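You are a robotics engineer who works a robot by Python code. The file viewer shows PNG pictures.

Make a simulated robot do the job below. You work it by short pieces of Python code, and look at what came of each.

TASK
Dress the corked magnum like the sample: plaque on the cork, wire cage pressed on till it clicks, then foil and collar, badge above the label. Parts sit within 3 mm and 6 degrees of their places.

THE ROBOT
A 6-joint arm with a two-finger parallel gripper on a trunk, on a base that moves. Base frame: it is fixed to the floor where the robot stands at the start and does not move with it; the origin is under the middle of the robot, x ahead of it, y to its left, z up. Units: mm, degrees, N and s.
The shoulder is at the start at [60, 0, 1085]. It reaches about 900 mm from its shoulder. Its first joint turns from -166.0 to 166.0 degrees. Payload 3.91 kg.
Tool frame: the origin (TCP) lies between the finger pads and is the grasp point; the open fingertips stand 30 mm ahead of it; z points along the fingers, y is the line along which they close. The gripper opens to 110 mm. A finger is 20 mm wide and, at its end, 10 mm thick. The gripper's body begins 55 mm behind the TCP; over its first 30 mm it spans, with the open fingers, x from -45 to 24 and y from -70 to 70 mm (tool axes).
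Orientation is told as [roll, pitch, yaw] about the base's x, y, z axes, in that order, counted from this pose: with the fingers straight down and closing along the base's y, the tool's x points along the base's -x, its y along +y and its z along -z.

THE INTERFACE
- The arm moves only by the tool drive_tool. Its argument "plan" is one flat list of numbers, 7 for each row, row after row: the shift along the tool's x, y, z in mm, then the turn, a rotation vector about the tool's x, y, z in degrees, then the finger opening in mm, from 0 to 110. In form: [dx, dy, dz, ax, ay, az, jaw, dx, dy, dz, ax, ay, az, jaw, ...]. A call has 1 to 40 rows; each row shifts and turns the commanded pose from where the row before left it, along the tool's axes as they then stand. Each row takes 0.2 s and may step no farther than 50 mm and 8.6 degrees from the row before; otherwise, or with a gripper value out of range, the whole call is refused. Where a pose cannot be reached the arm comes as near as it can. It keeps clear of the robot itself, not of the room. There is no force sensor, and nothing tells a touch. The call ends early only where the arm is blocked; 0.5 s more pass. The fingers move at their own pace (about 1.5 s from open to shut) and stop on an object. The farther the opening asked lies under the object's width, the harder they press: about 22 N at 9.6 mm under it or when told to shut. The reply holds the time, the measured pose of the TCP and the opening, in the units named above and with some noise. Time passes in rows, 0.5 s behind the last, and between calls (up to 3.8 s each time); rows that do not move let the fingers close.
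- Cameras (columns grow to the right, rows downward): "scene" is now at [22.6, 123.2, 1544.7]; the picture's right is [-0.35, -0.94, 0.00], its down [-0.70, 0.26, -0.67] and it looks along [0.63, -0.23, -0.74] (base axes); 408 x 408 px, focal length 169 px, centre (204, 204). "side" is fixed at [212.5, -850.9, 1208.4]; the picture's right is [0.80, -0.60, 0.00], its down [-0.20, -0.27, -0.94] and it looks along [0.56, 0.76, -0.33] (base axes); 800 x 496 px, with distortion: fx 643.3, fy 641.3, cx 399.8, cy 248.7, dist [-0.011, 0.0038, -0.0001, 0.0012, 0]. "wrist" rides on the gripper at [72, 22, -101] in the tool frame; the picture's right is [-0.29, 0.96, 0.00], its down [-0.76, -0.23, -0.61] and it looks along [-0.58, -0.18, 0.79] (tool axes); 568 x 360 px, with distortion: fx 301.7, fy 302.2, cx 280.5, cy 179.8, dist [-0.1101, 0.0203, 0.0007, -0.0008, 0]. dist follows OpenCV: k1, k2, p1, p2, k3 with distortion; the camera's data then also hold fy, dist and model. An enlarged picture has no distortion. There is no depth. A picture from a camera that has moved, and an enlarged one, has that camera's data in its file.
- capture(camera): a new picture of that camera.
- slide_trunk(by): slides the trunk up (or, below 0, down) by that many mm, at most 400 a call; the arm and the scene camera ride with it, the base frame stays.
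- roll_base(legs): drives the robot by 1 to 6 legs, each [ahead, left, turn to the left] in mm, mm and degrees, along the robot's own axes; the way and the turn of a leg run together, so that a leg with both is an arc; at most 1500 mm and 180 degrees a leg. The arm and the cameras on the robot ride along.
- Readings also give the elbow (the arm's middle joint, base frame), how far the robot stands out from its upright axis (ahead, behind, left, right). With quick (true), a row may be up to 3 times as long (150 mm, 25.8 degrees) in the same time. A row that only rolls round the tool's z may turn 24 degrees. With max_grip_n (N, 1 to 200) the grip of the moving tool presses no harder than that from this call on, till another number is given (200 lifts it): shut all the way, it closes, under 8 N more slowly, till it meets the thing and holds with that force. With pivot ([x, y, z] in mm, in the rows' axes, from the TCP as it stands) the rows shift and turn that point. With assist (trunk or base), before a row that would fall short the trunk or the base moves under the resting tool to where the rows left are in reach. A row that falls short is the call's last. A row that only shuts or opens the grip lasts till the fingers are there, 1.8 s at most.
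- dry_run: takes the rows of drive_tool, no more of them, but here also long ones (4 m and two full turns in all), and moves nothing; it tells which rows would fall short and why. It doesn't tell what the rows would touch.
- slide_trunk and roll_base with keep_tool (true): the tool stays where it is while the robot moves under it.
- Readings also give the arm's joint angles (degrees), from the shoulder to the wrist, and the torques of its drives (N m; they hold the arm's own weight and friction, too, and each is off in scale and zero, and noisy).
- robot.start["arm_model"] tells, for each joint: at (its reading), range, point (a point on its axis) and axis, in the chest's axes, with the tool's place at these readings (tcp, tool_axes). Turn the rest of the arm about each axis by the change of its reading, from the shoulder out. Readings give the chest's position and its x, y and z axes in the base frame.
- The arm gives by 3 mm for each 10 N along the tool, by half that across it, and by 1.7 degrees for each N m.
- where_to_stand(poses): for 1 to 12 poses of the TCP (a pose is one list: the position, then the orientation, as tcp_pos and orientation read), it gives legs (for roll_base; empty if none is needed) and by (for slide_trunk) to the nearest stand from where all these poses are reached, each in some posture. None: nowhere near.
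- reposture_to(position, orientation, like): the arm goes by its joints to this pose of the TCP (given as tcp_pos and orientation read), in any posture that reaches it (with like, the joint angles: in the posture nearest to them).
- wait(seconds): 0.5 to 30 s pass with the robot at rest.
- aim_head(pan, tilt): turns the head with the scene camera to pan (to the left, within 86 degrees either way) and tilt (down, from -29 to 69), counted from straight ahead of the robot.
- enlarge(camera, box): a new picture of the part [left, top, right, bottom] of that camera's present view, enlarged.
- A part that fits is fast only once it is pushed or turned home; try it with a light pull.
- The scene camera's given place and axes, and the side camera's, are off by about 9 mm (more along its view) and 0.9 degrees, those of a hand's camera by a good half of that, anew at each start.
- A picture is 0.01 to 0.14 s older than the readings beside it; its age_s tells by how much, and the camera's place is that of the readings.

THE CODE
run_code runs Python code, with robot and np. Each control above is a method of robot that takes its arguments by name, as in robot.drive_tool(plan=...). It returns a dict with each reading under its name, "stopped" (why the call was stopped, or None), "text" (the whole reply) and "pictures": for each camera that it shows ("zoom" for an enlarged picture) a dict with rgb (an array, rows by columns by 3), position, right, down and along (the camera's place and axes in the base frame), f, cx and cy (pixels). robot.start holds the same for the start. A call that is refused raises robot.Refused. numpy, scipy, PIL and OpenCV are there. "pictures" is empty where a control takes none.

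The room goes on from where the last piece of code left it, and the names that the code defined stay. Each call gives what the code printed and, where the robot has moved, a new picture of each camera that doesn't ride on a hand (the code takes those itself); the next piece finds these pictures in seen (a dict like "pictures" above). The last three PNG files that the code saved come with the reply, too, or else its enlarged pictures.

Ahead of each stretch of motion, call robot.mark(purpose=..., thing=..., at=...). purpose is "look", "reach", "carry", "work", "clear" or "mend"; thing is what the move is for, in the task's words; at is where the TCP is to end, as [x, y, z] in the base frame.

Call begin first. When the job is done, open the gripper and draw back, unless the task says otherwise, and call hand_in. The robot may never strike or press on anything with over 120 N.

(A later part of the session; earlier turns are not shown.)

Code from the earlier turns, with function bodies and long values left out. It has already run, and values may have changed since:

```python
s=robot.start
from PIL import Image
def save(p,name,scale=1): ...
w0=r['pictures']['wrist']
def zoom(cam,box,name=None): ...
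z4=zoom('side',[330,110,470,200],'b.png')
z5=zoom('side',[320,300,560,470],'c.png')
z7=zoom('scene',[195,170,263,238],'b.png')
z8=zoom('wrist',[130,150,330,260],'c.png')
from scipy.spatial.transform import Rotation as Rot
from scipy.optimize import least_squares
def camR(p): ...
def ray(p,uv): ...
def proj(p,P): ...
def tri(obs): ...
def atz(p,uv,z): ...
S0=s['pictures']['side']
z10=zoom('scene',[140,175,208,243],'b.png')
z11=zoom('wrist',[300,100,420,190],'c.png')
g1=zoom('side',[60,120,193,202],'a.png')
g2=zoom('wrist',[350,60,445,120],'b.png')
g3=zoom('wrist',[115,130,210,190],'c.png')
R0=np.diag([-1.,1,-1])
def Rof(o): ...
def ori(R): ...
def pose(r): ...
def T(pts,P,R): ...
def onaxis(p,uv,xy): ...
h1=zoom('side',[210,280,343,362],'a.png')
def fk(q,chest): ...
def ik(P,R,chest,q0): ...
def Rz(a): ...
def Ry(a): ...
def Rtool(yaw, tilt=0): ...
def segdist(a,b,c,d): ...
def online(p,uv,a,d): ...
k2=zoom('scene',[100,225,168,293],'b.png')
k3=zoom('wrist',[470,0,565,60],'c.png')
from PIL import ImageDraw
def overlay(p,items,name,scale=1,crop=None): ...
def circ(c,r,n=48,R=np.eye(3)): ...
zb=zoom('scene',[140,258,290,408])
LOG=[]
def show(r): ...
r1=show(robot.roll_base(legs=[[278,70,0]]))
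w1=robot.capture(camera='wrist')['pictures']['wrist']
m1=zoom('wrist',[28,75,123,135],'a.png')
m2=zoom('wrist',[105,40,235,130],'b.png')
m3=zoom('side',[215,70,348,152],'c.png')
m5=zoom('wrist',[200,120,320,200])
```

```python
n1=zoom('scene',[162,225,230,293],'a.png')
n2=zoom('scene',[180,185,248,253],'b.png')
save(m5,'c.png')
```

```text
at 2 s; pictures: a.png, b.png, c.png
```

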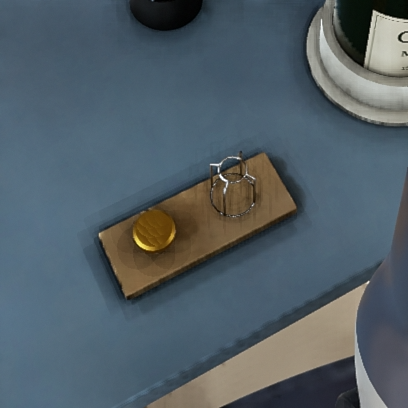

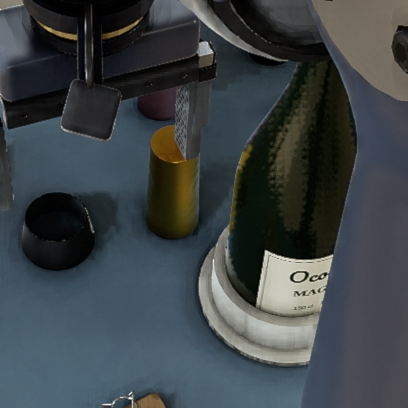

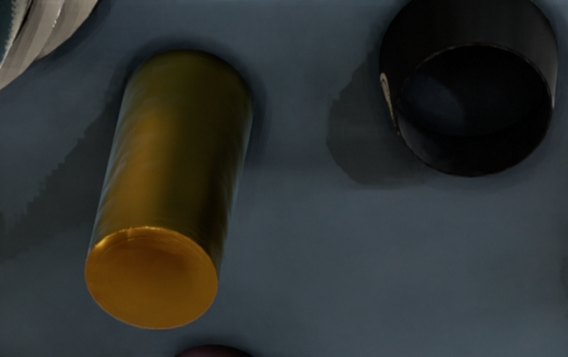

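```python
ST={}  # robot states: name -> (P,R)
ST['s0']=pose(s); ST['s1']=pose(r1)
WP=np.array([72.,22,-101]); WR=camR(w0)@ST['s0'][1]   # nominal hand camera in the tool frame (rows: right, down, along)
u,_,vt=np.linalg.svd(WR); WR=u@vt
OBS=[]  # (camera, state, picture, uv, point name or tool point, sigma px)
def ob(cam,st,p,uv,pt,sg=1.5): OBS.append((cam,st,p,np.array(uv,float),pt,sg))
for pt,L in {'plaque':[('side',h1,(290,201)),('scene',n1,(154,227)),('scene',z10,(138,294))],
 'cagetop':[('side',h1,(453,201)),('scene',n1,(232,169)),('scene',z10,(207,248)),('s0',z11,(249,254))],
 'cagebot':[('side',h1,(463,353)),('scene',n1,(233,195)),('scene',z10,(211,275)),('s0',z11,(231,197))],
 'bNR':[('side',h1,(457,458)),('scene',n1,(298,208)),('scene',z10,(266,288)),('s0',z11,(118,163))],
 'bFR':[('side',h1,(623,381)),('scene',n1,(264,152)),('s0',z11,(158,261)),('s1',w1,(248.5,32.5))],
 'bNL':[('side',h1,(140,274)),('scene',n1,(126,297)),('scene',z10,(115,350))],
 'collar':[('side',z5,(428,337)),('s1',m1,(239,213)),('s0',z8,(141,205)),('scene',z7,(195,171))],
 'labelTL':[('s1',m2,(280,263)),('scene',n2,(265,250))],
 'tabNL':[('side',S0,(141,306)),('scene',k2,(123,218)),('s0',k3,(363,112))],
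 'goldtop':[('s1',m5,(151,278)),('scene',n2,(175,144))],
 }.items():
    for c,p,uv in L:
        sg=2 if p['f']>900 else 1
        if c in('side','scene'): ob(c,None,p,uv,pt,sg)
        else: ob('wrist',c,p,uv,pt,sg)
ob('side','s0',g1,(204,264),(10,55,30),2.5); ob('side','s0',g1,(297,254),(-10,55,30),2.5)
ob('side','s1',m3,(277,393),(10,55,30),2.5); ob('side','s1',m3,(345,386),(-10,55,30),2.5)
ob('wrist','s0',g2,(165,153),(10,55,30),4); ob('wrist','s0',g3,(288,79),(10,-55,30),4); ob('wrist','s0',g3,(392,243),(-10,-55,30),4)
CAL={'side':np.zeros(6),'scene':np.zeros(6),'wrist':np.zeros(6)}; PTS={}; DS={}
def stpose(st,ds=None):
    P,R=ST[st]; d=(DS if ds is None else ds).get(st,np.zeros(6))
    return P+d[:3], Rot.from_rotvec(np.radians(d[3:])).as_matrix()@R
def fix(p,cam,st=None,cal=None,ds=None):
    c=(CAL if cal is None else cal)[cam]; q=dict(p)
    if cam=='wrist':
        P,R=stpose(st,ds) if isinstance(st,str) else st; pos=P+R@WP; M=WR@R.T
    else: pos=np.array(p['position'],float); M=camR(p)
    q['position']=pos+M.T@c[:3]; M=Rot.from_rotvec(np.radians(c[3:])).as_matrix()@M
    q['right'],q['down'],q['along']=M; return q
EXTRA=[]
def bundle(verbose=True):
    global CAL,PTS,DS,COV
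    names=sorted({o[4] for o in OBS if isinstance(o[4],str)}); sts=list(ST)
    for n in names:
        if n not in PTS: PTS[n]=tri([(fix(o[2],o[0],o[1]),o[3]) for o in OBS if isinstance(o[4],str) and o[4]==n])[0]
    x0=np.r_[CAL['side'],CAL['scene'],CAL['wrist'],np.concatenate([DS.get(k,np.zeros(6)) for k in sts]),np.concatenate([PTS[n] for n in names])]
    def un(x):
        return {'side':x[:6],'scene':x[6:12],'wrist':x[12:18]},{k:x[18+6*i:24+6*i] for i,k in enumerate(sts)},{n:x[18+6*len(sts)+3*i:21+6*len(sts)+3*i] for i,n in enumerate(names)}
    def f(x):
        cal,ds,pts=un(x); res=[]
        for cam,st,p,uv,pt,sg in OBS:
            if isinstance(pt,str): X=pts[pt]
            else: P,R=stpose(st,ds); X=P+R@np.array(pt,float)
            res.append((proj(fix(p,cam,st,cal,ds),X)[0]-uv)/sg)
        for k,sc in (('side',1),('scene',1),('wrist',.6)): res.append(cal[k]/(sc*np.array([6,6,9,.6,.6,.6])))
        for k in sts: res.append(ds[k]/np.array([.6,.6,.6,.08,.08,.08]))
        for e in EXTRA: res.append(np.atleast_1d(e(pts)))
        return np.concatenate(res)
    o=least_squares(f,x0,loss='soft_l1',f_scale=2); CAL,DS,PTS=un(o.x); sd=un(np.sqrt(np.diag(np.linalg.inv(o.jac.T@o.jac))))
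    if verbose:
        for k in CAL: print(k,CAL[k],'+-',sd[0][k])
        for n in names: print(n,PTS[n],'+-',sd[2][n])
        r=o.fun[:2*len(OBS)].reshape(-1,2); print('rms',np.sqrt((r**2).mean()),[(OBS[i][0],OBS[i][1],OBS[i][4],r[i].round(1).tolist()) for i in range(len(OBS)) if np.abs(r[i]).max()>2])
EXTRA.append(lambda p:(p['cagetop'][:2]-p['cagebot'][:2])/.3)
EXTRA.append(lambda p:np.array([p['bNR'][2]-p['bFR'][2],p['bNR'][2]-p['bNL'][2]])/.3)
bundle()
```

```text
side [-3.41 -2.59 11.57  0.07 -0.23 -0.49] +- [3.77 3.55 3.44 0.19 0.21 0.2 ]
scene [-0.15  6.25  4.91  0.32 -0.09  0.87] +- [4.6  5.09 3.05 0.31 0.26 0.23]
wrist [ 4.5   3.03 -0.06  0.6  -0.46  0.44] +- [0.83 0.66 0.56 0.22 0.27 0.16]
bFR [685.95  33.59 688.15] +- [1.65 1.95 1.61]
bNL [604.21 182.77 688.11] +- [1.56 2.55 1.62]
bNR [627.27  23.82 688.07] +- [1.58 1.99 1.61]
cagebot [656.15  73.15 690.77] +- [1.52 1.99 1.71]
cagetop [656.18  73.11 738.76] +- [1.51 1.97 1.53]
collar [ 701.72 -298.54  716.49] +- [1.88 2.21 2.18]
goldtop [858.54 -45.96 809.11] +- [13.97  8.49 19.64]
labelTL [714.26 -71.72 822.55] +- [2.68 4.07 7.27]
plaque [639.26 147.41 715.89] +- [1.64 2.47 1.73]
tabNL [503.17 398.56 677.34] +- [2.02 3.72 3.27]
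rms 0.5638895423478377 [('wrist', 's0', 'bNR', [-0.7, 2.4])]
at 2 s; pictures: none, as the robot has not moved
```

```python
from scipy.interpolate import CubicSpline, PchipInterpolator
PC,RC=stpose('s1'); RC=Rz(0.05)@R0; JAW=110.
def rows_from(path,P=None,R=None):
    P=PC.copy() if P is None else P; R=RC.copy() if R is None else R; rows=[]
    for p,r,j in path:
        rows.append(np.r_[R.T@(p-P),np.degrees(Rot.from_matrix(R.T@r).as_rotvec()),j]); P,R=p,r
    return np.array(rows)
def ease(n):
    t=np.arange(1,n+1)/n; return t*t*(3-2*t)
def line(P1,R1=None,jaw=None,n=8,P0=None,R0_=None,j0=None):
    P0=PC if P0 is None else P0; Ra=RC if R0_ is None else R0_; j0=JAW if j0 is None else j0
    R1=Ra if R1 is None else R1; jaw=j0 if jaw is None else jaw; rv=Rot.from_matrix(R1@Ra.T).as_rotvec()
    return [(P0+(np.array(P1,float)-P0)*t,Rot.from_rotvec(rv*t).as_matrix()@Ra,jaw) for t in ease(n)]
def run(path,**kw):
    global PC,RC,JAW
    rows=rows_from(path)
    r=robot.drive_tool(plan=[float(x) for x in rows.ravel()],**kw); show(r)
    PC,RC,JAW=path[-1][0].copy(),path[-1][1].copy(),path[-1][2]
    P,R=pose(r); print('cmd',PC,ori(RC),'meas-cmd',P-PC,np.degrees(Rot.from_matrix(R@RC.T).as_rotvec()))
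    if r['stopped']: print(r['text'])
    return r
def steps(path):
    rows=rows_from(path); return len(rows),np.linalg.norm(rows[:,:3],axis=1).max().round(1),np.linalg.norm(rows[:,3:6],axis=1).max().round(1)
def state(name,r):
    w=robot.capture(camera='wrist')['pictures']['wrist']; P,R=pose(r)
    Rw=camR(w).T@WR; Pw=w['position']-Rw@WP
    print('cam-derived',Pw,ori(Rw)); ST[name]=((P+Pw)/2,Rot.from_matrix([R,Rw]).mean().as_matrix()); return w
print([ (np.degrees(np.arctan2(*(atz(fix(h1,'side'),uv,690.8)-PTS['cagebot'])[[1,0]]))).round(1) for uv in ((396,356),(448,384),(532,352),(478,321))])
path=line([639.3,147.4,785],Rtool(54),60,n=10); print(steps(path))
robot.mark(purpose='reach',thing='plaque',at=[639,147,733])
r2=run(path); w2=state('s2',r2); save(w2,'a.png',2)
```

```text
[np.float64(148.7), np.float64(-131.1), np.float64(-36.8), np.float64(50.6)]
(10, np.float64(42.7), np.float64(8.0))
{'t': 5.2, 'stopped': None, 'tcp_pos': [639.0, 147.2, 786.0], 'orientation': [0.2, 0.2, 54.0], 'width': 59.8, 'joint angles': [-13.8, 53.4, 0.0, 114.5, -0.1, 12.3, -39.9], 'joint torques': [0.79, -16.45, 0.23, -1.01, 0.24, 0.11, 0.07], 'robot x, y, heading': [269.4, 69.3, -0.1], 'chest position': [274.2, 70.7, 1084.7]}
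cmd [639.3 147.4 785. ] [ 0.  0. 54.] meas-cmd [-0.3 -0.2  1. ] [-0.04  0.28 -0.  ]
cam-derived [639.49 147.28 784.65] [ 0.17  0.08 54.  ]
at 5 s; pictures: scene, side, a.png
```

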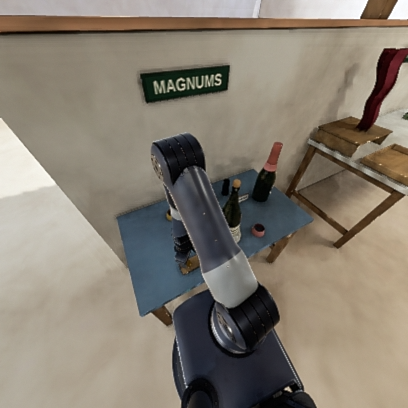

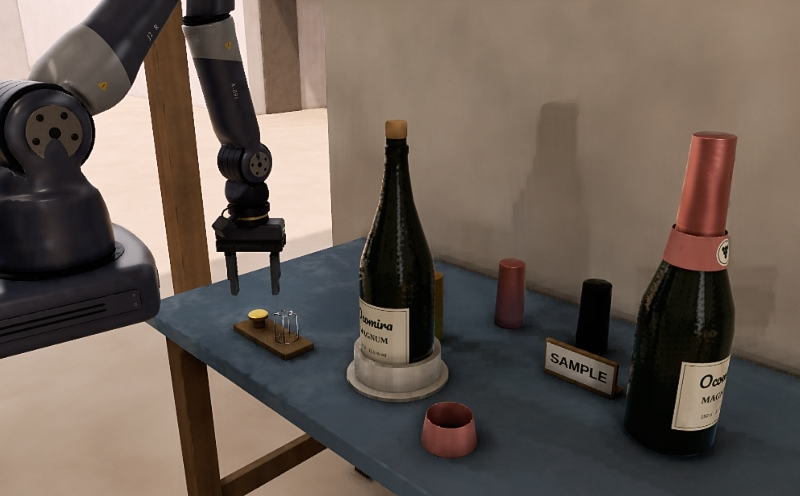

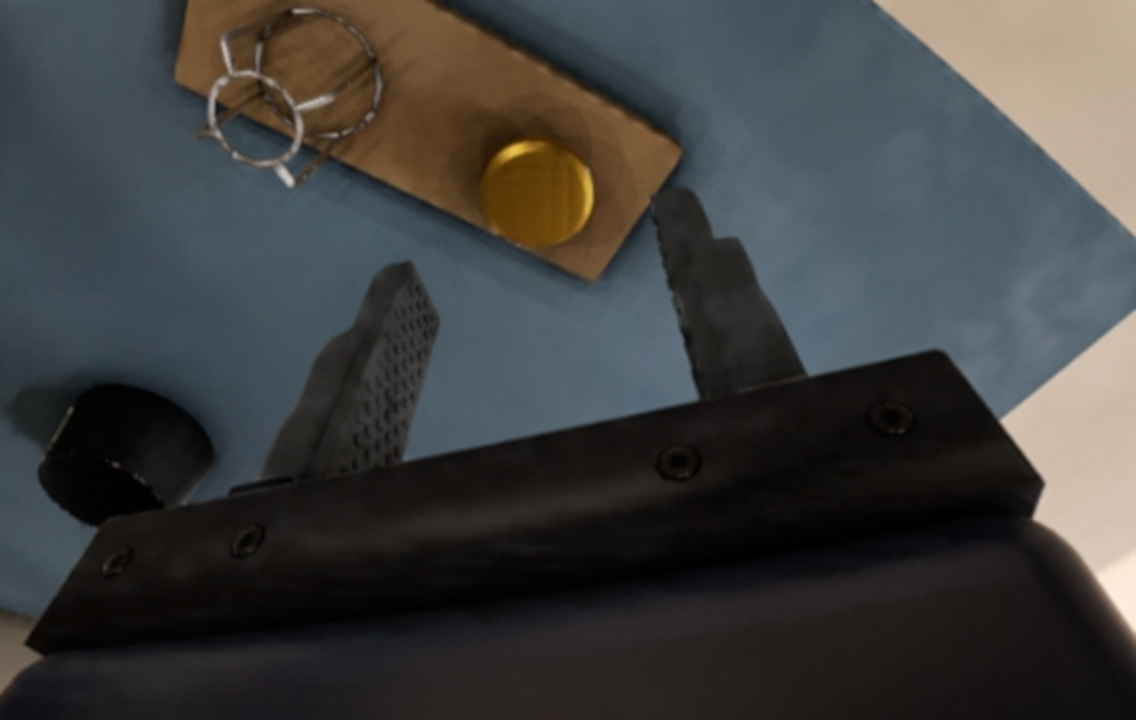

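```python
p1=zoom('wrist',[230,55,350,145],'a.png')
p2=zoom('wrist',[80,0,220,98],'b.png')
p3=zoom('side',[205,268,338,350],'c.png')
p4=zoom('wrist',[165,115,260,175])
```

```text
at 5 s; pictures: a.png, b.png, c.png
```

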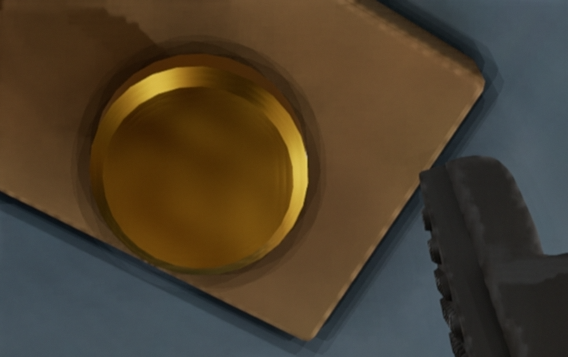

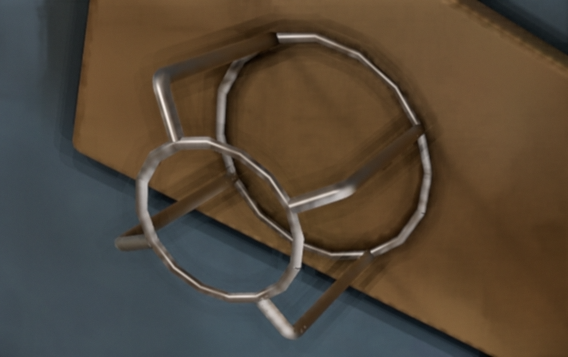

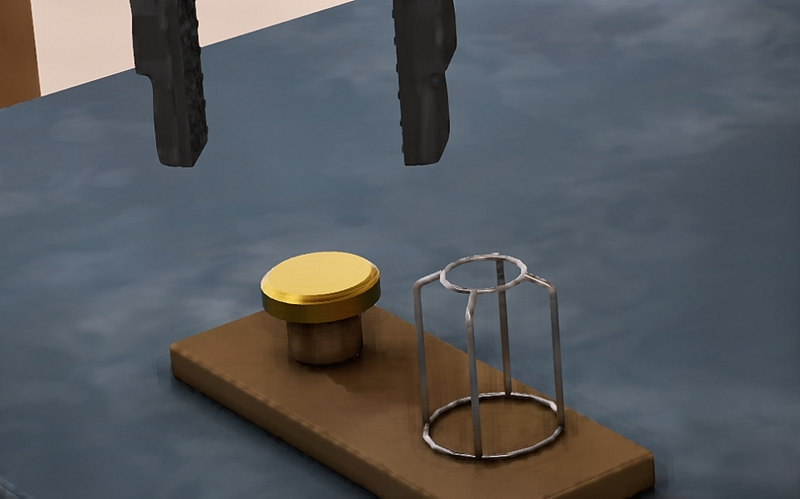

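```python
q1=zoom('scene',[205,165,273,233],'a.png')
q2=zoom('scene',[205,195,273,263],'b.png')
save(p4,'c.png')
q3=zoom('scene',[235,135,303,203]); q4=zoom('side',[330,100,463,182])
```

```text
at 5 s; pictures: a.png, b.png, c.png
```

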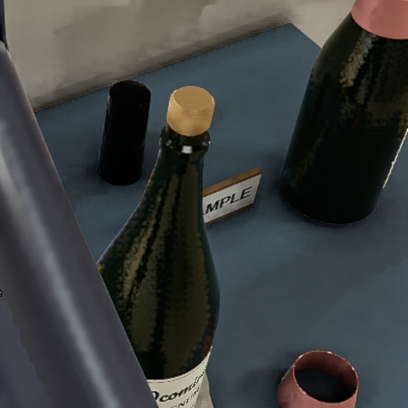

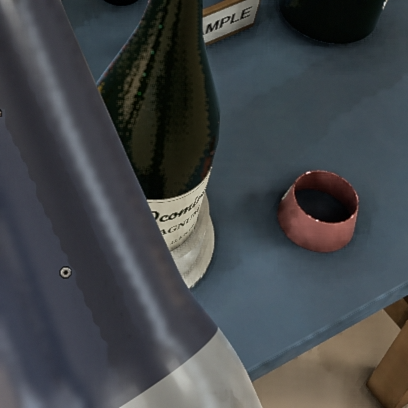

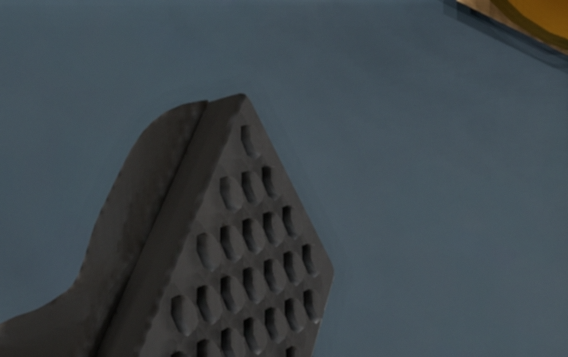

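```python
ob('wrist','s2',p1,(198,177),'plaque',2.5); ob('wrist','s2',p2,(220,219),'cagetop',2.5); ob('wrist','s2',p2,(324,145),'cagebot',2.5)
ob('wrist','s2',p2,(74,146),'bFR',3); ob('wrist','s2',p1,(484,84),'bNL',4); ob('wrist','s2',p1,(310,342),'bFL',3); ob('scene',None,n1,(98,234),'bFL',2); ob('scene',None,z10,(95,305),'bFL',2)
ob('wrist','s2',p4,(246,93),(10,-30,30),4); ob('wrist','s2',p4,(334,266),(-10,-30,30),4); ob('wrist','s2',p1,(419,173),(10,30,30),4)
ob('side','s2',p3,(193,167),(10,30,30),2.5); ob('side','s2',p3,(405,165),(10,-30,30),2.5)
ob('scene',None,q2,(326,197),'collar',2)
ob('scene',None,q1,(191,100),'cork',2); ob('side',None,z4,(380,61),'cork',1.5)
EXTRA.append(lambda p:np.array([p['bNR'][2]-p['bFL'][2]])/.3)
bundle()
c=PTS['plaque']
it=[(circ(c,15),'red'),(circ(c-[0,0,2],17.3),'lime'),(circ(c-[0,0,8],17.3),'cyan'),(circ(PTS['cagetop'],11.5),'red'),(circ(PTS['cagebot'],20),'red')]
overlay(fix(p1,'wrist','s2'),it,'a.png',2); overlay(fix(p2,'wrist','s2'),it,'b.png',2); overlay(fix(p3,'side'),it,'c.png',2.5,(230,220,600,480))
```

```text
side [-4.94 -3.73 11.62  0.1  -0.33 -0.36] +- [3.46 3.21 2.5  0.16 0.18 0.14]
scene [ 2.19  7.49  7.06  0.22 -0.01  0.8 ] +- [4.14 3.97 2.36 0.25 0.23 0.19]
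wrist [ 4.99  2.73 -0.17  0.73 -0.35  0.53] +- [0.47 0.44 0.51 0.14 0.15 0.14]
bFL [663.25 189.8  688.5 ] +- [0.96 0.97 0.98]
bFR [686.6   32.95 688.59] +- [0.88 0.8  0.94]
bNL [605.16 181.05 688.56] +- [0.81 1.   0.96]
bNR [627.84  22.84 688.52] +- [0.98 1.   0.94]
cagebot [656.19  71.82 691.49] +- [0.74 0.69 1.01]
cagetop [656.26  71.91 739.32] +- [0.72 0.67 0.89]
collar [ 702.01 -299.34  717.93] +- [1.38 1.34 1.51]
cork [ 751.75 -119.13 1076.75] +- [1.72 1.87 0.98]
goldtop [862.4  -48.73 804.8 ] +- [12.83  7.49 17.89]
labelTL [715.   -73.01 821.78] +- [2.47 3.43 6.64]
plaque [639.41 145.51 716.64] +- [0.78 0.77 1.1 ]
tabNL [503.55 396.66 677.36] +- [1.52 2.45 2.95]
rms 0.6339556911769737 [('wrist', 's0', 'bNR', [-0.6, 2.5]), ('scene', None, 'tabNL', [0.9, 2.1]), ('wrist', 's2', (-10, -30, 30), [1.6, 2.3])]
at 5 s; pictures: a.png, b.png, c.png
```

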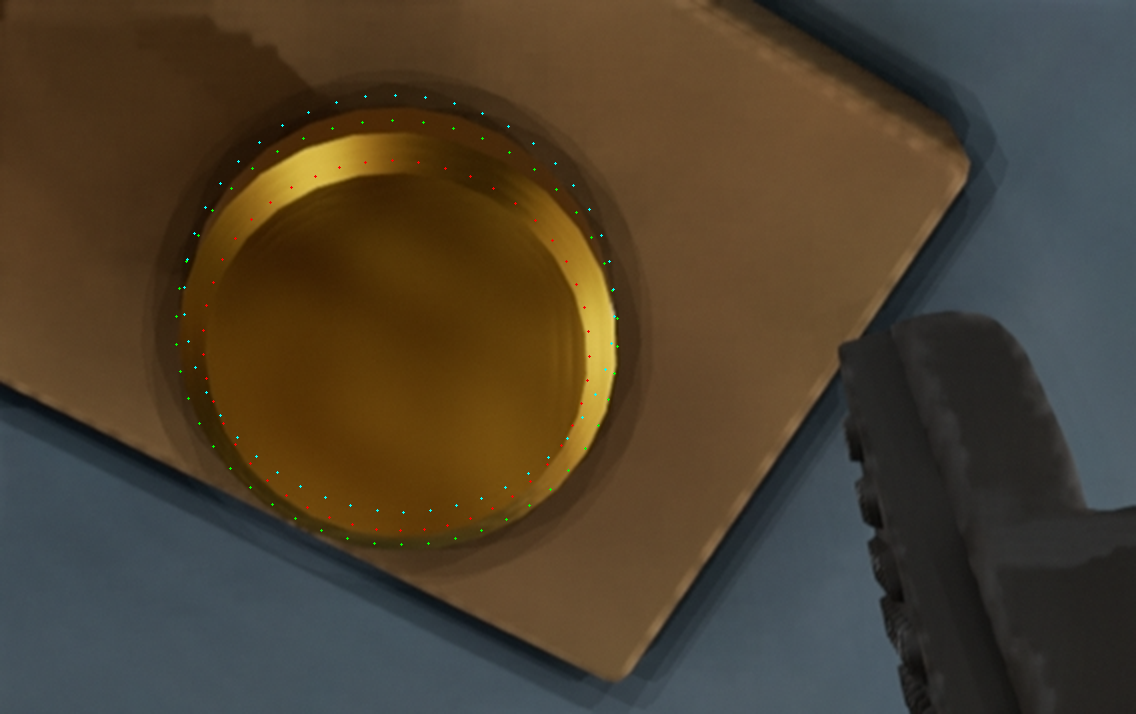

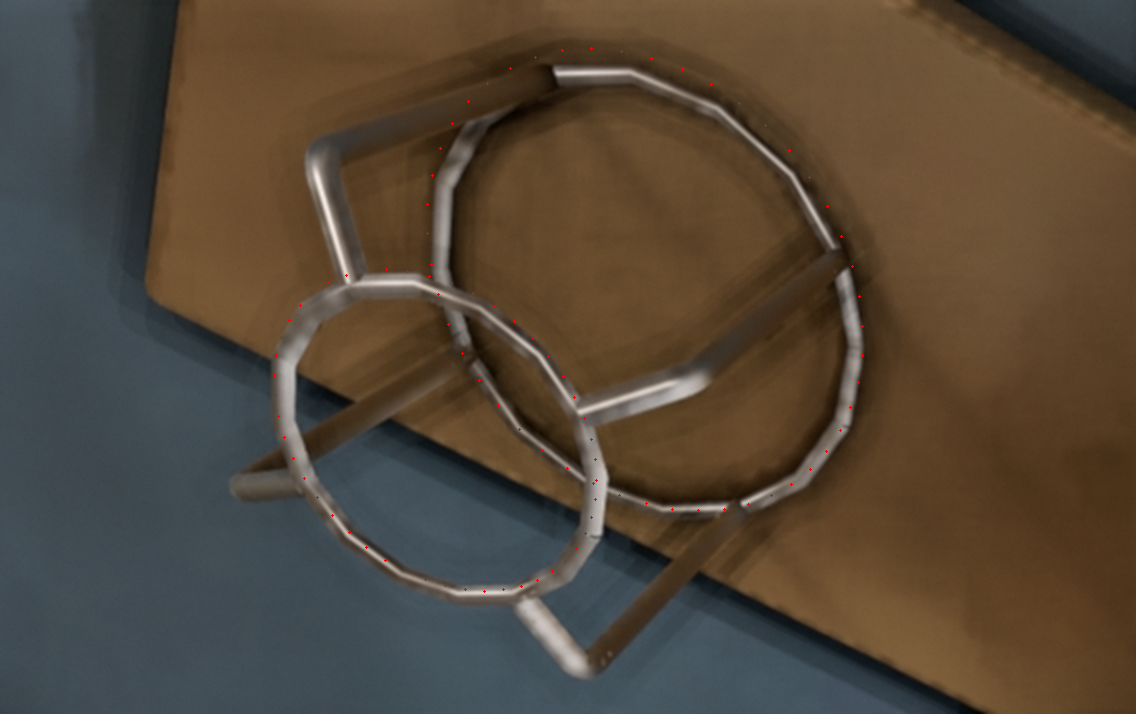

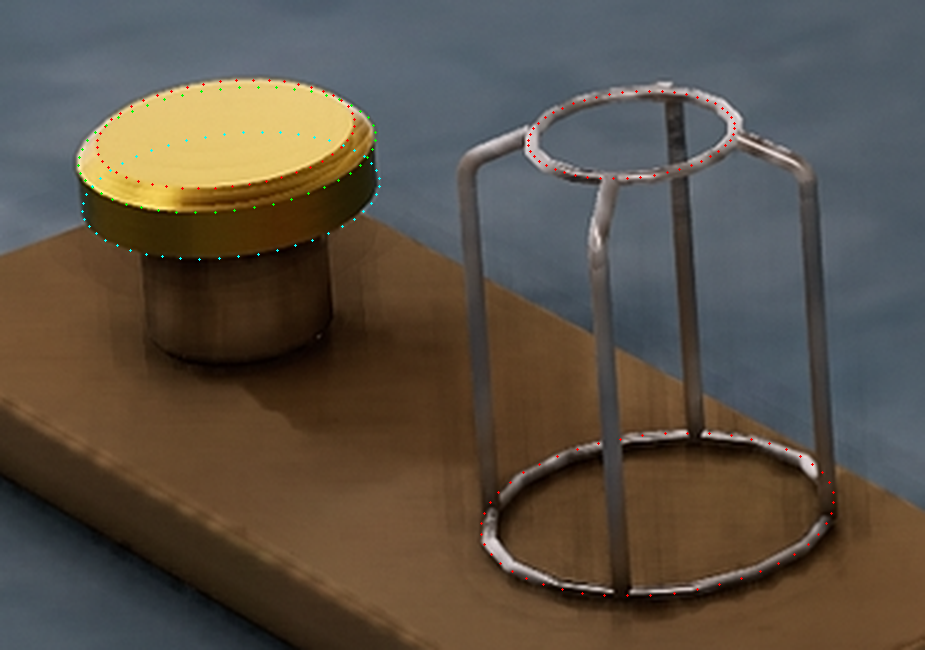

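```python
Pg=np.array([639.8,145.8,735.8])
path=line(Pg,None,46,n=5); path+= [(Pg,RC,46),(Pg,RC,0)]
print(steps(path))
robot.mark(purpose='reach',thing='plaque',at=Pg.tolist())
r3=run(path,max_grip_n=10); w3=state('s3',r3)
p5=zoom('wrist',[200,75,360,185],'a.png'); p6=zoom('side',[205,268,338,350],'b.png')
```

```text
(7, np.float64(14.6), np.float64(0.0))
{'t': 7.8, 'stopped': None, 'tcp_pos': [640.3, 146.5, 736.0], 'orientation': [0.2, 0.1, 53.8], 'width': 33.6, 'joint angles': [-13.4, 62.7, 0.0, 111.1, 2.2, 6.3, -42.6], 'joint torques': [1.27, -15.99, -0.17, -0.17, 0.29, 0.16, 0.06], 'robot x, y, heading': [269.4, 69.3, -0.1], 'chest position': [274.2, 70.7, 1084.8]}
cmd [639.8 145.8 735.8] [ 0.  0. 54.] meas-cmd [0.5 0.7 0.2] [ 0.04  0.22 -0.2 ]
cam-derived [641.33 145.84 736.27] [ 0.17 -0.26 53.88]
at 8 s; pictures: scene, side, a.png, b.png
```

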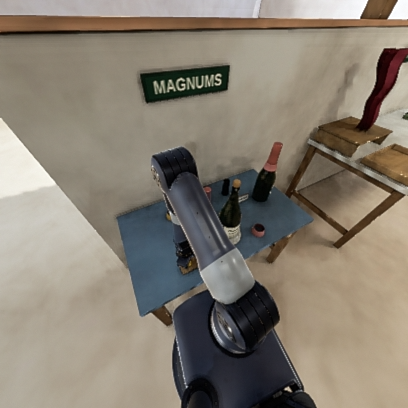

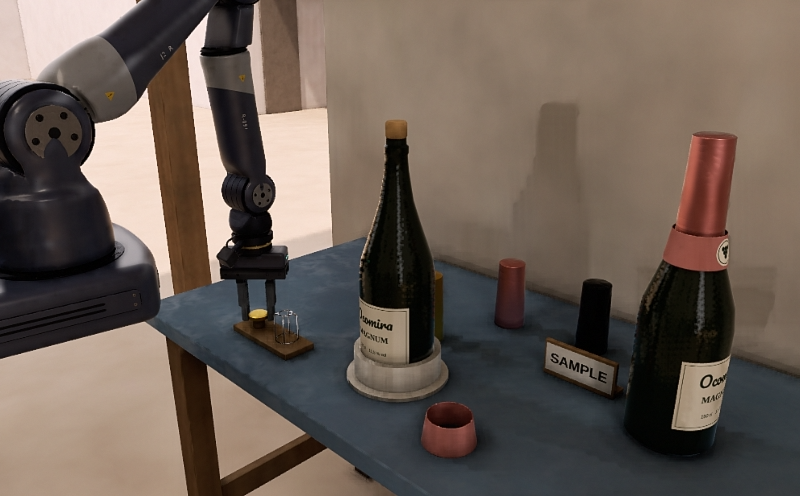

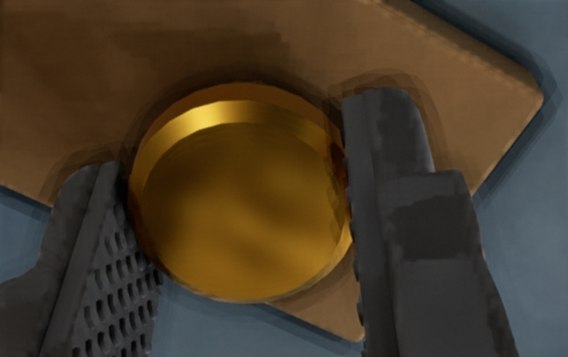

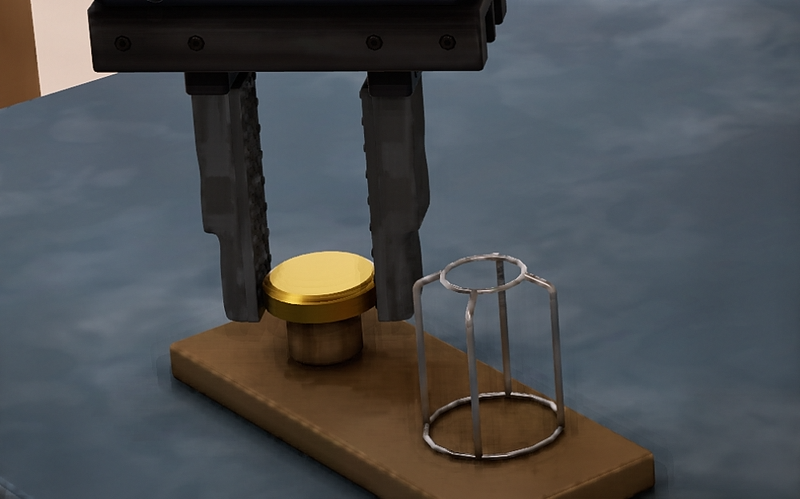

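```python
def prof(n,a=0.25):
    # smooth start and stop, steady in between
    t=(np.arange(n)+.5)/n; v=np.minimum(1,np.minimum(t,1-t)/a); v=np.sin(v*np.pi/2); c=np.cumsum(v); return c/c[-1]
def curve(wps,R1=None,jaw=None,n=None,rot=(0,1),jw=0,vmax=44,Rfun=None):
    W=np.array([PC]+[np.array(w,float) for w in wps]); d=np.r_[0,np.cumsum(np.linalg.norm(np.diff(W,axis=0),axis=1))]
    sp=PchipInterpolator(d,W); u=np.linspace(0,d[-1],400); X=sp(u); L=np.r_[0,np.cumsum(np.linalg.norm(np.diff(X,axis=0),axis=1))]
    R1=RC if R1 is None else R1; jaw=JAW if jaw is None else jaw; rv=Rot.from_matrix(R1@RC.T).as_rotvec()
    m=n or 4
    while True:
        path=[]
        for t in prof(m):
            k=np.clip((t-rot[0])/(rot[1]-rot[0]),0,1); k=0.5*k+0.5*k*k*(3-2*k)
            Rk=Rfun(k) if Rfun else Rot.from_rotvec(rv*k).as_matrix()@RC
            path.append((sp(np.interp(t*L[-1],L,u)),Rk,jaw if t>=jw else JAW))
        _,a,b=steps(path)
        if n or (a<=vmax and b<=8.3) or m>=40: return path
        m+=1
ck=PTS['cork'].copy()
path=curve([[641,143,800],[668,75,1010],[712,-30,1128],[ck[0],ck[1],1120]]); print(steps(path))
print(np.array([np.r_[p,np.linalg.norm(p[:2]-ck[:2])] for p,_,_ in path]).round(0))
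robot.mark(purpose='carry',thing='plaque',at=[ck[0],ck[1],1098])
r4=run(path); w4=state('s4',r4)
p7=zoom('wrist',[200,45,360,185],'a.png'); p8=zoom('side',[330,80,463,162],'b.png'); save(w4,'c.png',2)
```

```text
(16, np.float64(42.4), np.float64(0.0))
[[ 640.  146.  744.  288.]
 [ 640.  145.  768.  287.]
 [ 641.  143.  803.  284.]
 [ 643.  137.  844.  278.]
 [ 647.  127.  885.  267.]
 [ 653.  113.  925.  253.]
 [ 659.   97.  963.  236.]
 [ 666.   80. 1001.  216.]
 [ 674.   60. 1038.  195.]
 [ 683.   38. 1073.  172.]
 [ 694.   13. 1105.  144.]
 [ 708.  -20. 1127.  108.]
 [ 724.  -58. 1128.   67.]
 [ 739.  -91. 1125.   31.]
 [ 748. -112. 1122.    8.]
 [ 752. -119. 1120.    0.]]
{'t': 11.6, 'stopped': None, 'tcp_pos': [753.5, -121.8, 1120.2], 'orientation': [0.0, 0.1, 54.0], 'width': 33.6, 'joint angles': [24.6, 27.0, 0.0, 74.8, -0.1, 78.2, -78.4], 'joint torques': [0.85, -16.1, -0.23, -7.77, 0.24, 0.1, 0.1], 'robot x, y, heading': [269.4, 69.3, -0.1], 'chest position': [274.1, 70.0, 1084.7]}
cmd [ 751.75 -119.13 1120.  ] [ 0.  0. 54.] meas-cmd [ 1.75 -2.67  0.2 ] [-0.08  0.06 -0.  ]
cam-derived [ 753.39 -120.82 1118.38] [-0.01  0.02 53.9 ]
at 12 s; pictures: scene, side, a.png, b.png, c.png
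```

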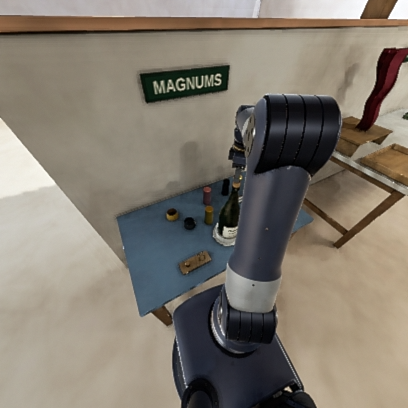

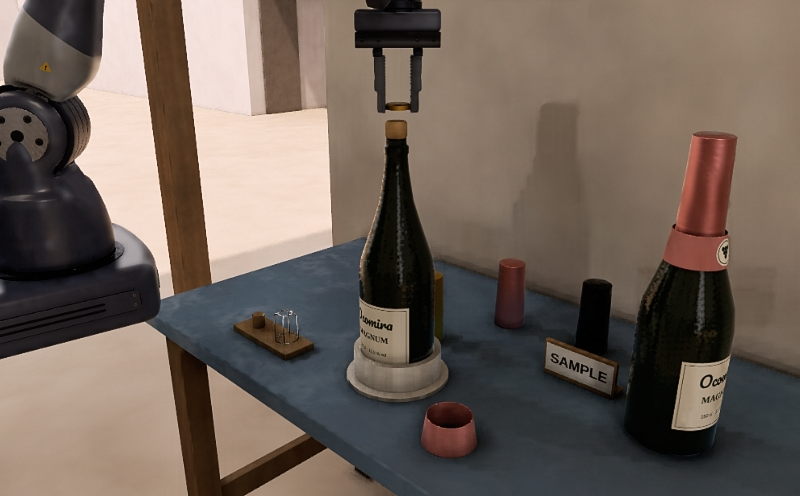

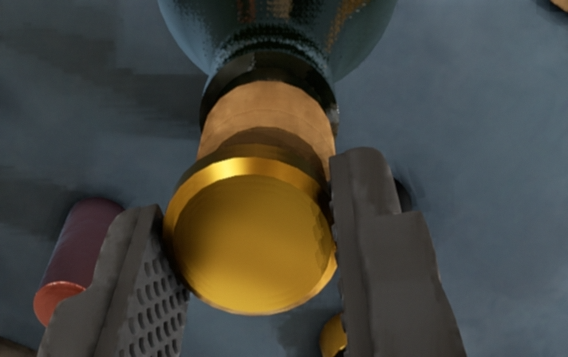

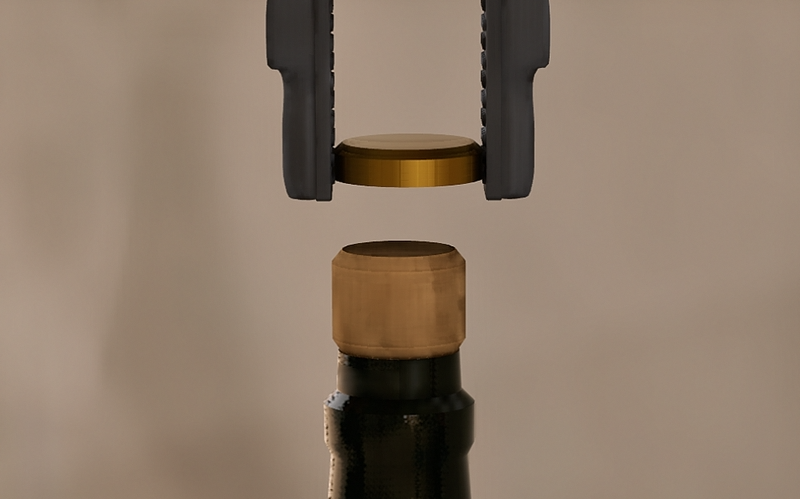

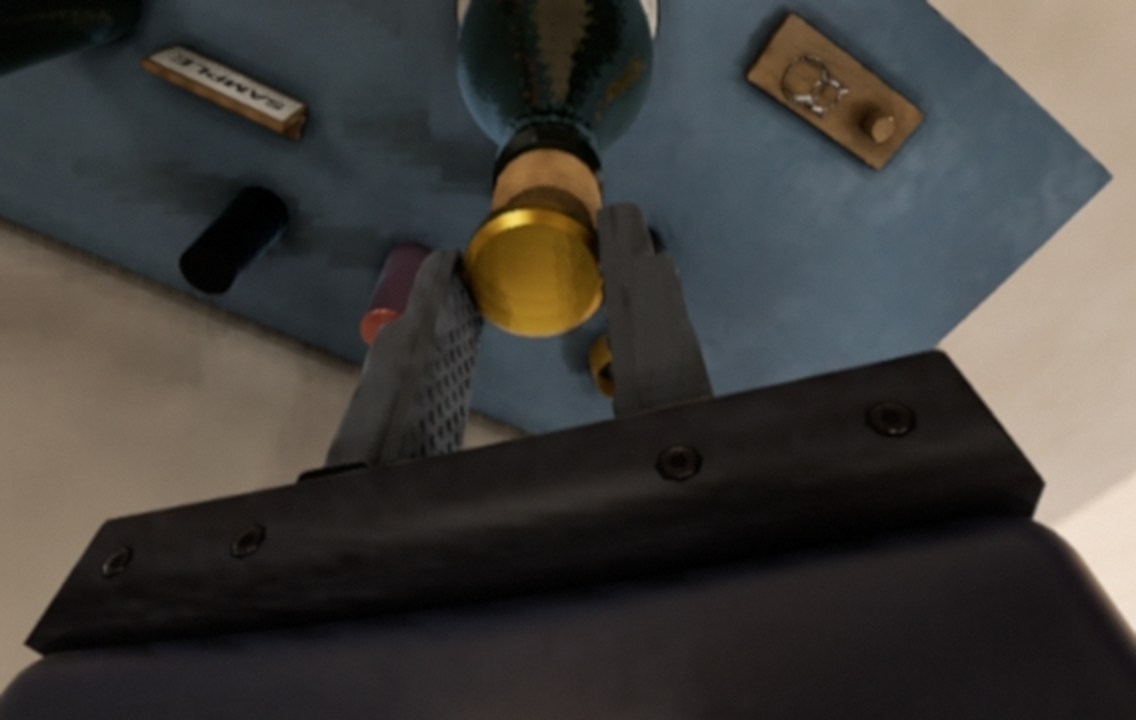

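```python
from scipy.ndimage import map_coordinates, gaussian_filter
def edges(p,c,r,angs,win=8,R=np.eye(3),sig=1.2):
    im=gaussian_filter(np.asarray(p['rgb']).astype(float),(sig,sig,0)); out=[]
    for a in np.radians(angs):
        X=lambda a: np.array(c)+R@np.array([r*np.cos(a),r*np.sin(a),0])
        u=proj(p,X(a))[0]; t=proj(p,X(a+.01))[0]-u; t/=np.linalg.norm(t); n=np.array([t[1],-t[0]])
        sv=np.arange(-win,win+.01,.25); g=0
        for off in (-2,0,2):
            xy=u+sv[:,None]*n+off*t
            g=g+np.stack([map_coordinates(im[...,k],[xy[:,1],xy[:,0]],order=1,mode='nearest') for k in range(3)],1)
        m=np.linalg.norm(np.gradient(g,axis=0),axis=1); out.append(u+sv[np.argmax(m)]*n)
    return np.array(out)
def cdist(p,uvs,c,r,R=np.eye(3)):
    C=proj(p,circ(c,r,360,R)); out=[]
    for uv in uvs:
        i=np.argmin(((C-uv)**2).sum(1)); t=C[(i+1)%360]-C[i-1]; t/=np.linalg.norm(t); out.append((uv-C[i])@np.array([t[1],-t[0]]))
    return np.array(out)
W=fix(p7,'wrist','s4'); Sd=fix(p8,'side')
pl,_=tri([(W,(250,240)),(Sd,(408,141))]); print('plaque top',pl,_, 'in tool',stpose('s4')[1].T@(pl-stpose('s4')[0]))
ck=PTS['cork'].copy()
def corkit(ck): return [(circ(ck,13),'red'),(circ(ck-[0,0,3],15.3),'lime'),(circ(ck-[0,0,21],15.3),'cyan'),(circ(ck-[0,0,41],17.3),'yellow')]
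def plit(c): return [(circ(c,15),'red'),(circ(c-[0,0,2],17.2),'blue'),(circ(c-[0,0,8],17.2),'white')]
overlay(W,corkit(ck)+plit(pl),'a.png',3,(130,20,400,340)); overlay(Sd,corkit(ck)+plit(pl),'b.png',3,(270,110,540,470))
```

```text
plaque top [ 751.01 -123.91 1101.81] [0.1, 0.1] in tool [ 3.52  0.44 17.48]
at 12 s; pictures: a.png, b.png
```

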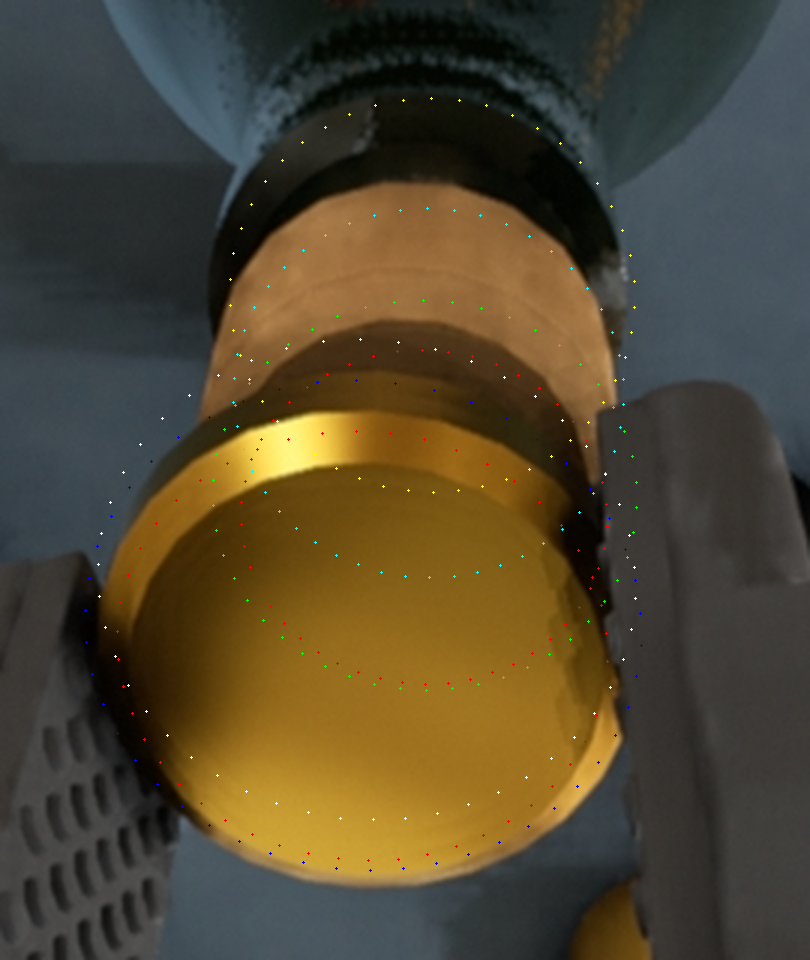

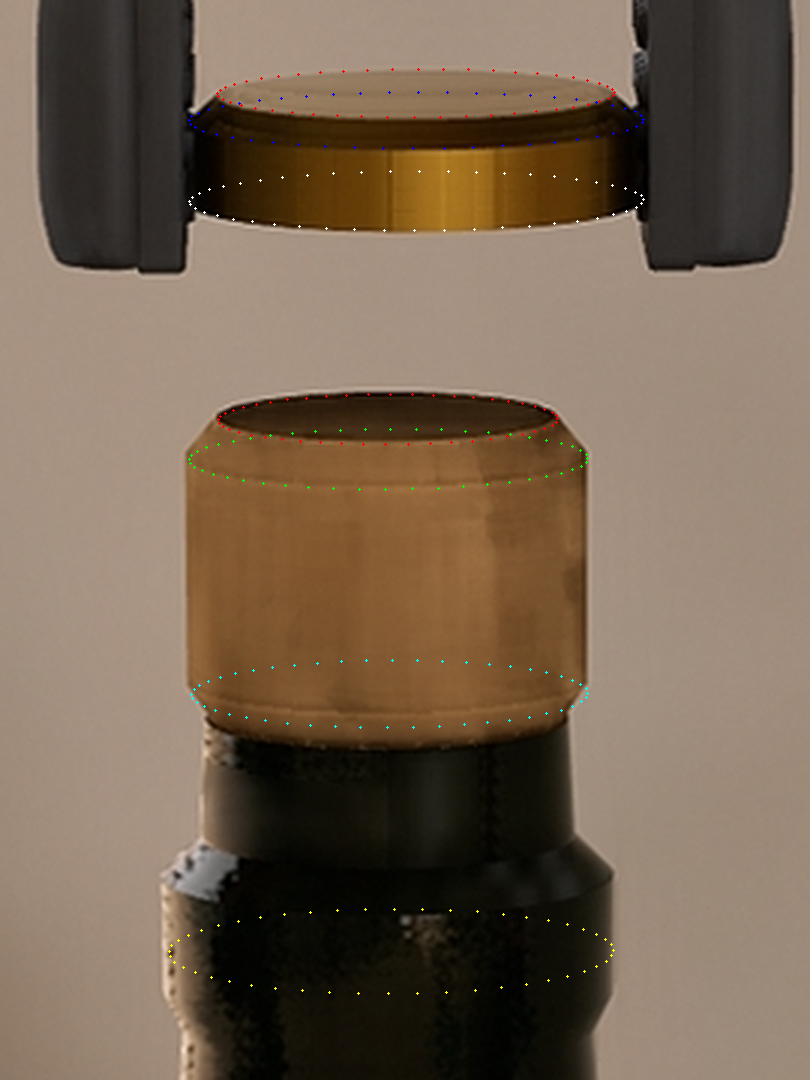

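```python
def fitc(c0,feats,it=3,win=6,prior=None):
    # feats: (picture, dz, radius, angles, weight); fits the centre
    c=np.array(c0,float)
    for k in range(it):
        E=[edges(p,c+[0,0,dz],r,a,win) for p,dz,r,a,w in feats]
        def f(x): return np.concatenate([w*cdist(p,e,x+[0,0,dz],r) for (p,dz,r,a,w),e in zip(feats,E)])
        o=least_squares(f,c,loss='soft_l1',f_scale=1,diff_step=1e-5); c=o.x; win=max(3,win-1.5)
    print('fit',c,'rms',np.sqrt(np.mean(o.fun**2)).round(2),[cdist(p,e,c+[0,0,dz],r).mean().round(1) for (p,dz,r,a,w),e in zip(feats,E)]); return c
A=np.arange
ax=np.array([np.cos(np.radians(54)),np.sin(np.radians(54)),0]); ay=np.array([-ax[1],ax[0],0])
pl=fitc(pl+2*ax,[(W,0,14.9,A(170,330,10),1),(W,-2,17.1,A(190,300,10),1),(W,-2,17.1,A(10,100,10),1),(Sd,0,14.9,A(-20,130,10),1),(Sd,-8,17.1,A(170,300,10),1)])
ck=fitc(ck-2*ax-1*ay,[(W,0,12.9,A(200,290,10),1),(W,-20,15.4,A(180,310,10),1),(Sd,0,12.9,A(0,360,10),1),(Sd,-10,15.4,[144,144,144,324,324,324],1)])
P4,R4=stpose('s4'); print('plaque in tool',R4.T@(pl-P4),'cork-plaque',ck-pl,(ck-pl)@ax,(ck-pl)@ay)
overlay(W,corkit(ck)+plit(pl),'a.png',3,(130,20,400,340))
p9=zoom('scene',[205,145,273,213],'b.png')
```

```text
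fit [ 752.31 -122.49 1101.46] rms 0.64 [np.float64(0.7), np.float64(-0.1), np.float64(1.1), np.float64(-0.2), np.float64(-0.1)]
fit [ 750.12 -121.28 1077.4 ] rms 0.88 [np.float64(0.2), np.float64(-0.1), np.float64(0.1), np.float64(0.1)]
plaque in tool [ 1.61  0.22 17.83] cork-plaque [ -2.19   1.22 -24.06] -0.3035902935716252 2.4860669922138916
at 12 s; pictures: a.png, b.png
```

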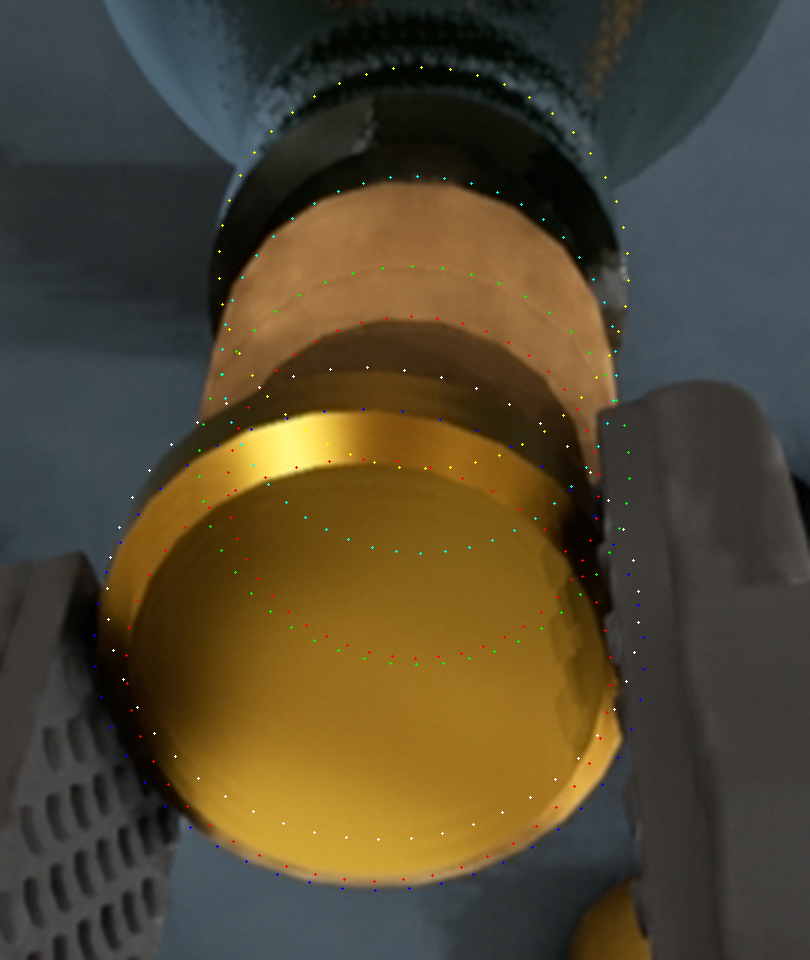

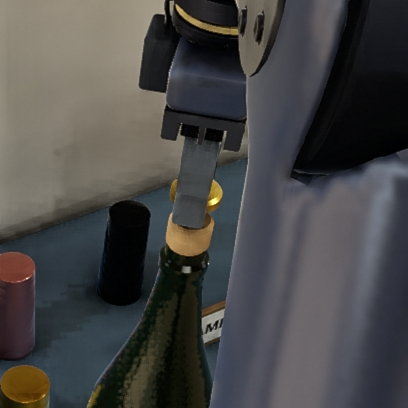

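```python
p7b=zoom('wrist',[200,45,360,185]); p8b=zoom('side',[330,80,463,162])
Wb=fix(p7b,'wrist','s4'); Sb=fix(p8b,'side')
def fitpl(pl,W,Sd): return fitc(pl,[(W,0,14.9,A(170,330,10),1),(W,-2,17.1,A(190,300,10),1),(W,-2,17.1,A(10,100,10),1),(Sd,0,14.9,A(-20,130,10),1),(Sd,-8,17.1,A(170,300,10),1)])
fitpl(pl,Wb,Sb); print(p7['position'],p7b['position'], np.abs(p8b['rgb'].astype(float)-p8['rgb']).mean())
print(r4['text'])
```

```text
fit [ 752.31 -122.5  1101.46] rms 0.69 [np.float64(0.7), np.float64(-0.2), np.float64(1.0), np.float64(-0.2), np.float64(-0.1)]
[ 693.2 -166.  1219.4] [ 693.2 -166.  1219.4] 0.7980051770207081
t: 11.6
tcp_pos: [753.5, -121.8, 1120.2]
orientation: [0.0, 0.1, 54.0]
width: 33.6
joint angles: [24.6, 27.0, 0.0, 74.8, -0.1, 78.2, -78.4]
joint torques: [0.85, -16.1, -0.23, -7.77, 0.24, 0.1, 0.1]
elbow: [459.6, 16.5, 1423.4]
joints allow a turn about the tool's z of: [250.0, -90.0]
trunk travel left (down, up): [-525.0, 65.0]
robot x, y, heading: [269.4, 69.3, -0.1]
stands out: [539.0, 296.0, 296.0, 296.0]
chest position: [274.1, 70.0, 1084.7]
chest axes: [[1.0, 0.0016, -0.0006], [-0.0016, 1.0, 0.0], [0.0006, 0.0, 1.0]]
head pan, tilt: [-20.3, 47.9]
at 12 s; pictures: 070_zoom.png, 071_zoom.png
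```

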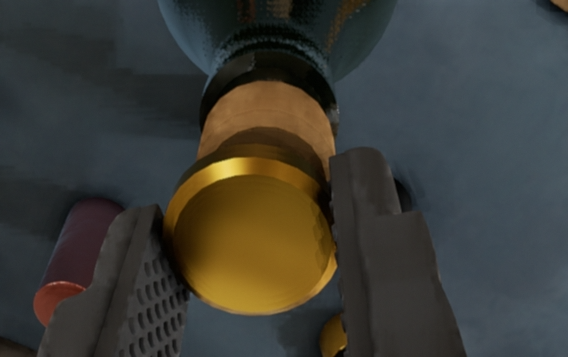

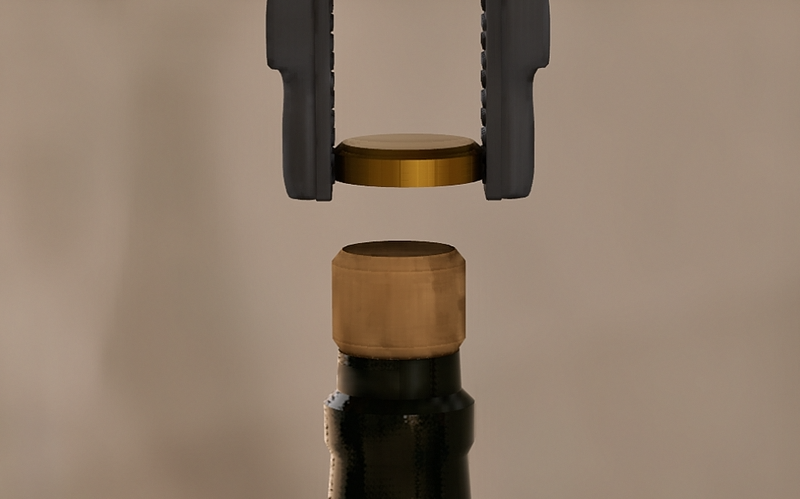

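```python
ob('wrist','s4',p7,proj(W,ck)[0],'cork',2.5); ob('side',None,p8,proj(Sd,ck)[0],'cork',1.5)
robot.mark(purpose='carry',thing='plaque',at=[751,-120,1097])
r5=run(line(PC+[-2.2,1.2,-13],n=3)); w5=state('s5',r5)
p7=zoom('wrist',[200,45,360,185],'a.png'); p8=zoom('side',[330,80,463,162],'b.png')
W=fix(p7,'wrist','s5'); Sd=fix(p8,'side')
pl5=fitpl(pl+[-2.2,1.2,-13],W,Sd)
ck5=fitc(ck,[(W,-20,15.4,A(180,310,10),1),(Sd,0,12.9,A(150,320,10),1),(Sd,-10,15.4,[144,144,144,324,324,324],1)])
print(ck5-pl5,(ck5-pl5)@ax,(ck5-pl5)@ay)
```

```text
{'t': 12.4, 'stopped': None, 'tcp_pos': [749.2, -120.3, 1106.5], 'orientation': [0.1, 0.1, 54.0], 'width': 33.6, 'joint angles': [24.7, 27.2, 0.0, 76.9, -0.1, 75.9, -78.4], 'joint torques': [1.57, -15.58, -0.48, -7.66, 0.3, 0.16, 0.02], 'robot x, y, heading': [269.4, 69.3, -0.1], 'chest position': [274.1, 70.0, 1084.7]}
cmd [ 749.55 -117.93 1107.  ] [ 0.  0. 54.] meas-cmd [-0.35 -2.37 -0.5 ] [-0.02  0.14 -0.  ]
cam-derived [ 751.23 -120.91 1106.69] [-0.11 -0.04 53.84]
fit [ 749.31 -121.66 1088.22] rms 0.77 [np.float64(0.6), np.float64(-0.3), np.float64(0.5), np.float64(-0.3), np.float64(-0.5)]
fit [ 750.03 -121.27 1077.37] rms 1.6 [np.float64(0.1), np.float64(-0.7), np.float64(-0.0)]
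[  0.73   0.39 -10.85] 0.7452733046023371 -0.3557041850321613
at 12 s; pictures: scene, side, a.png, b.png
```

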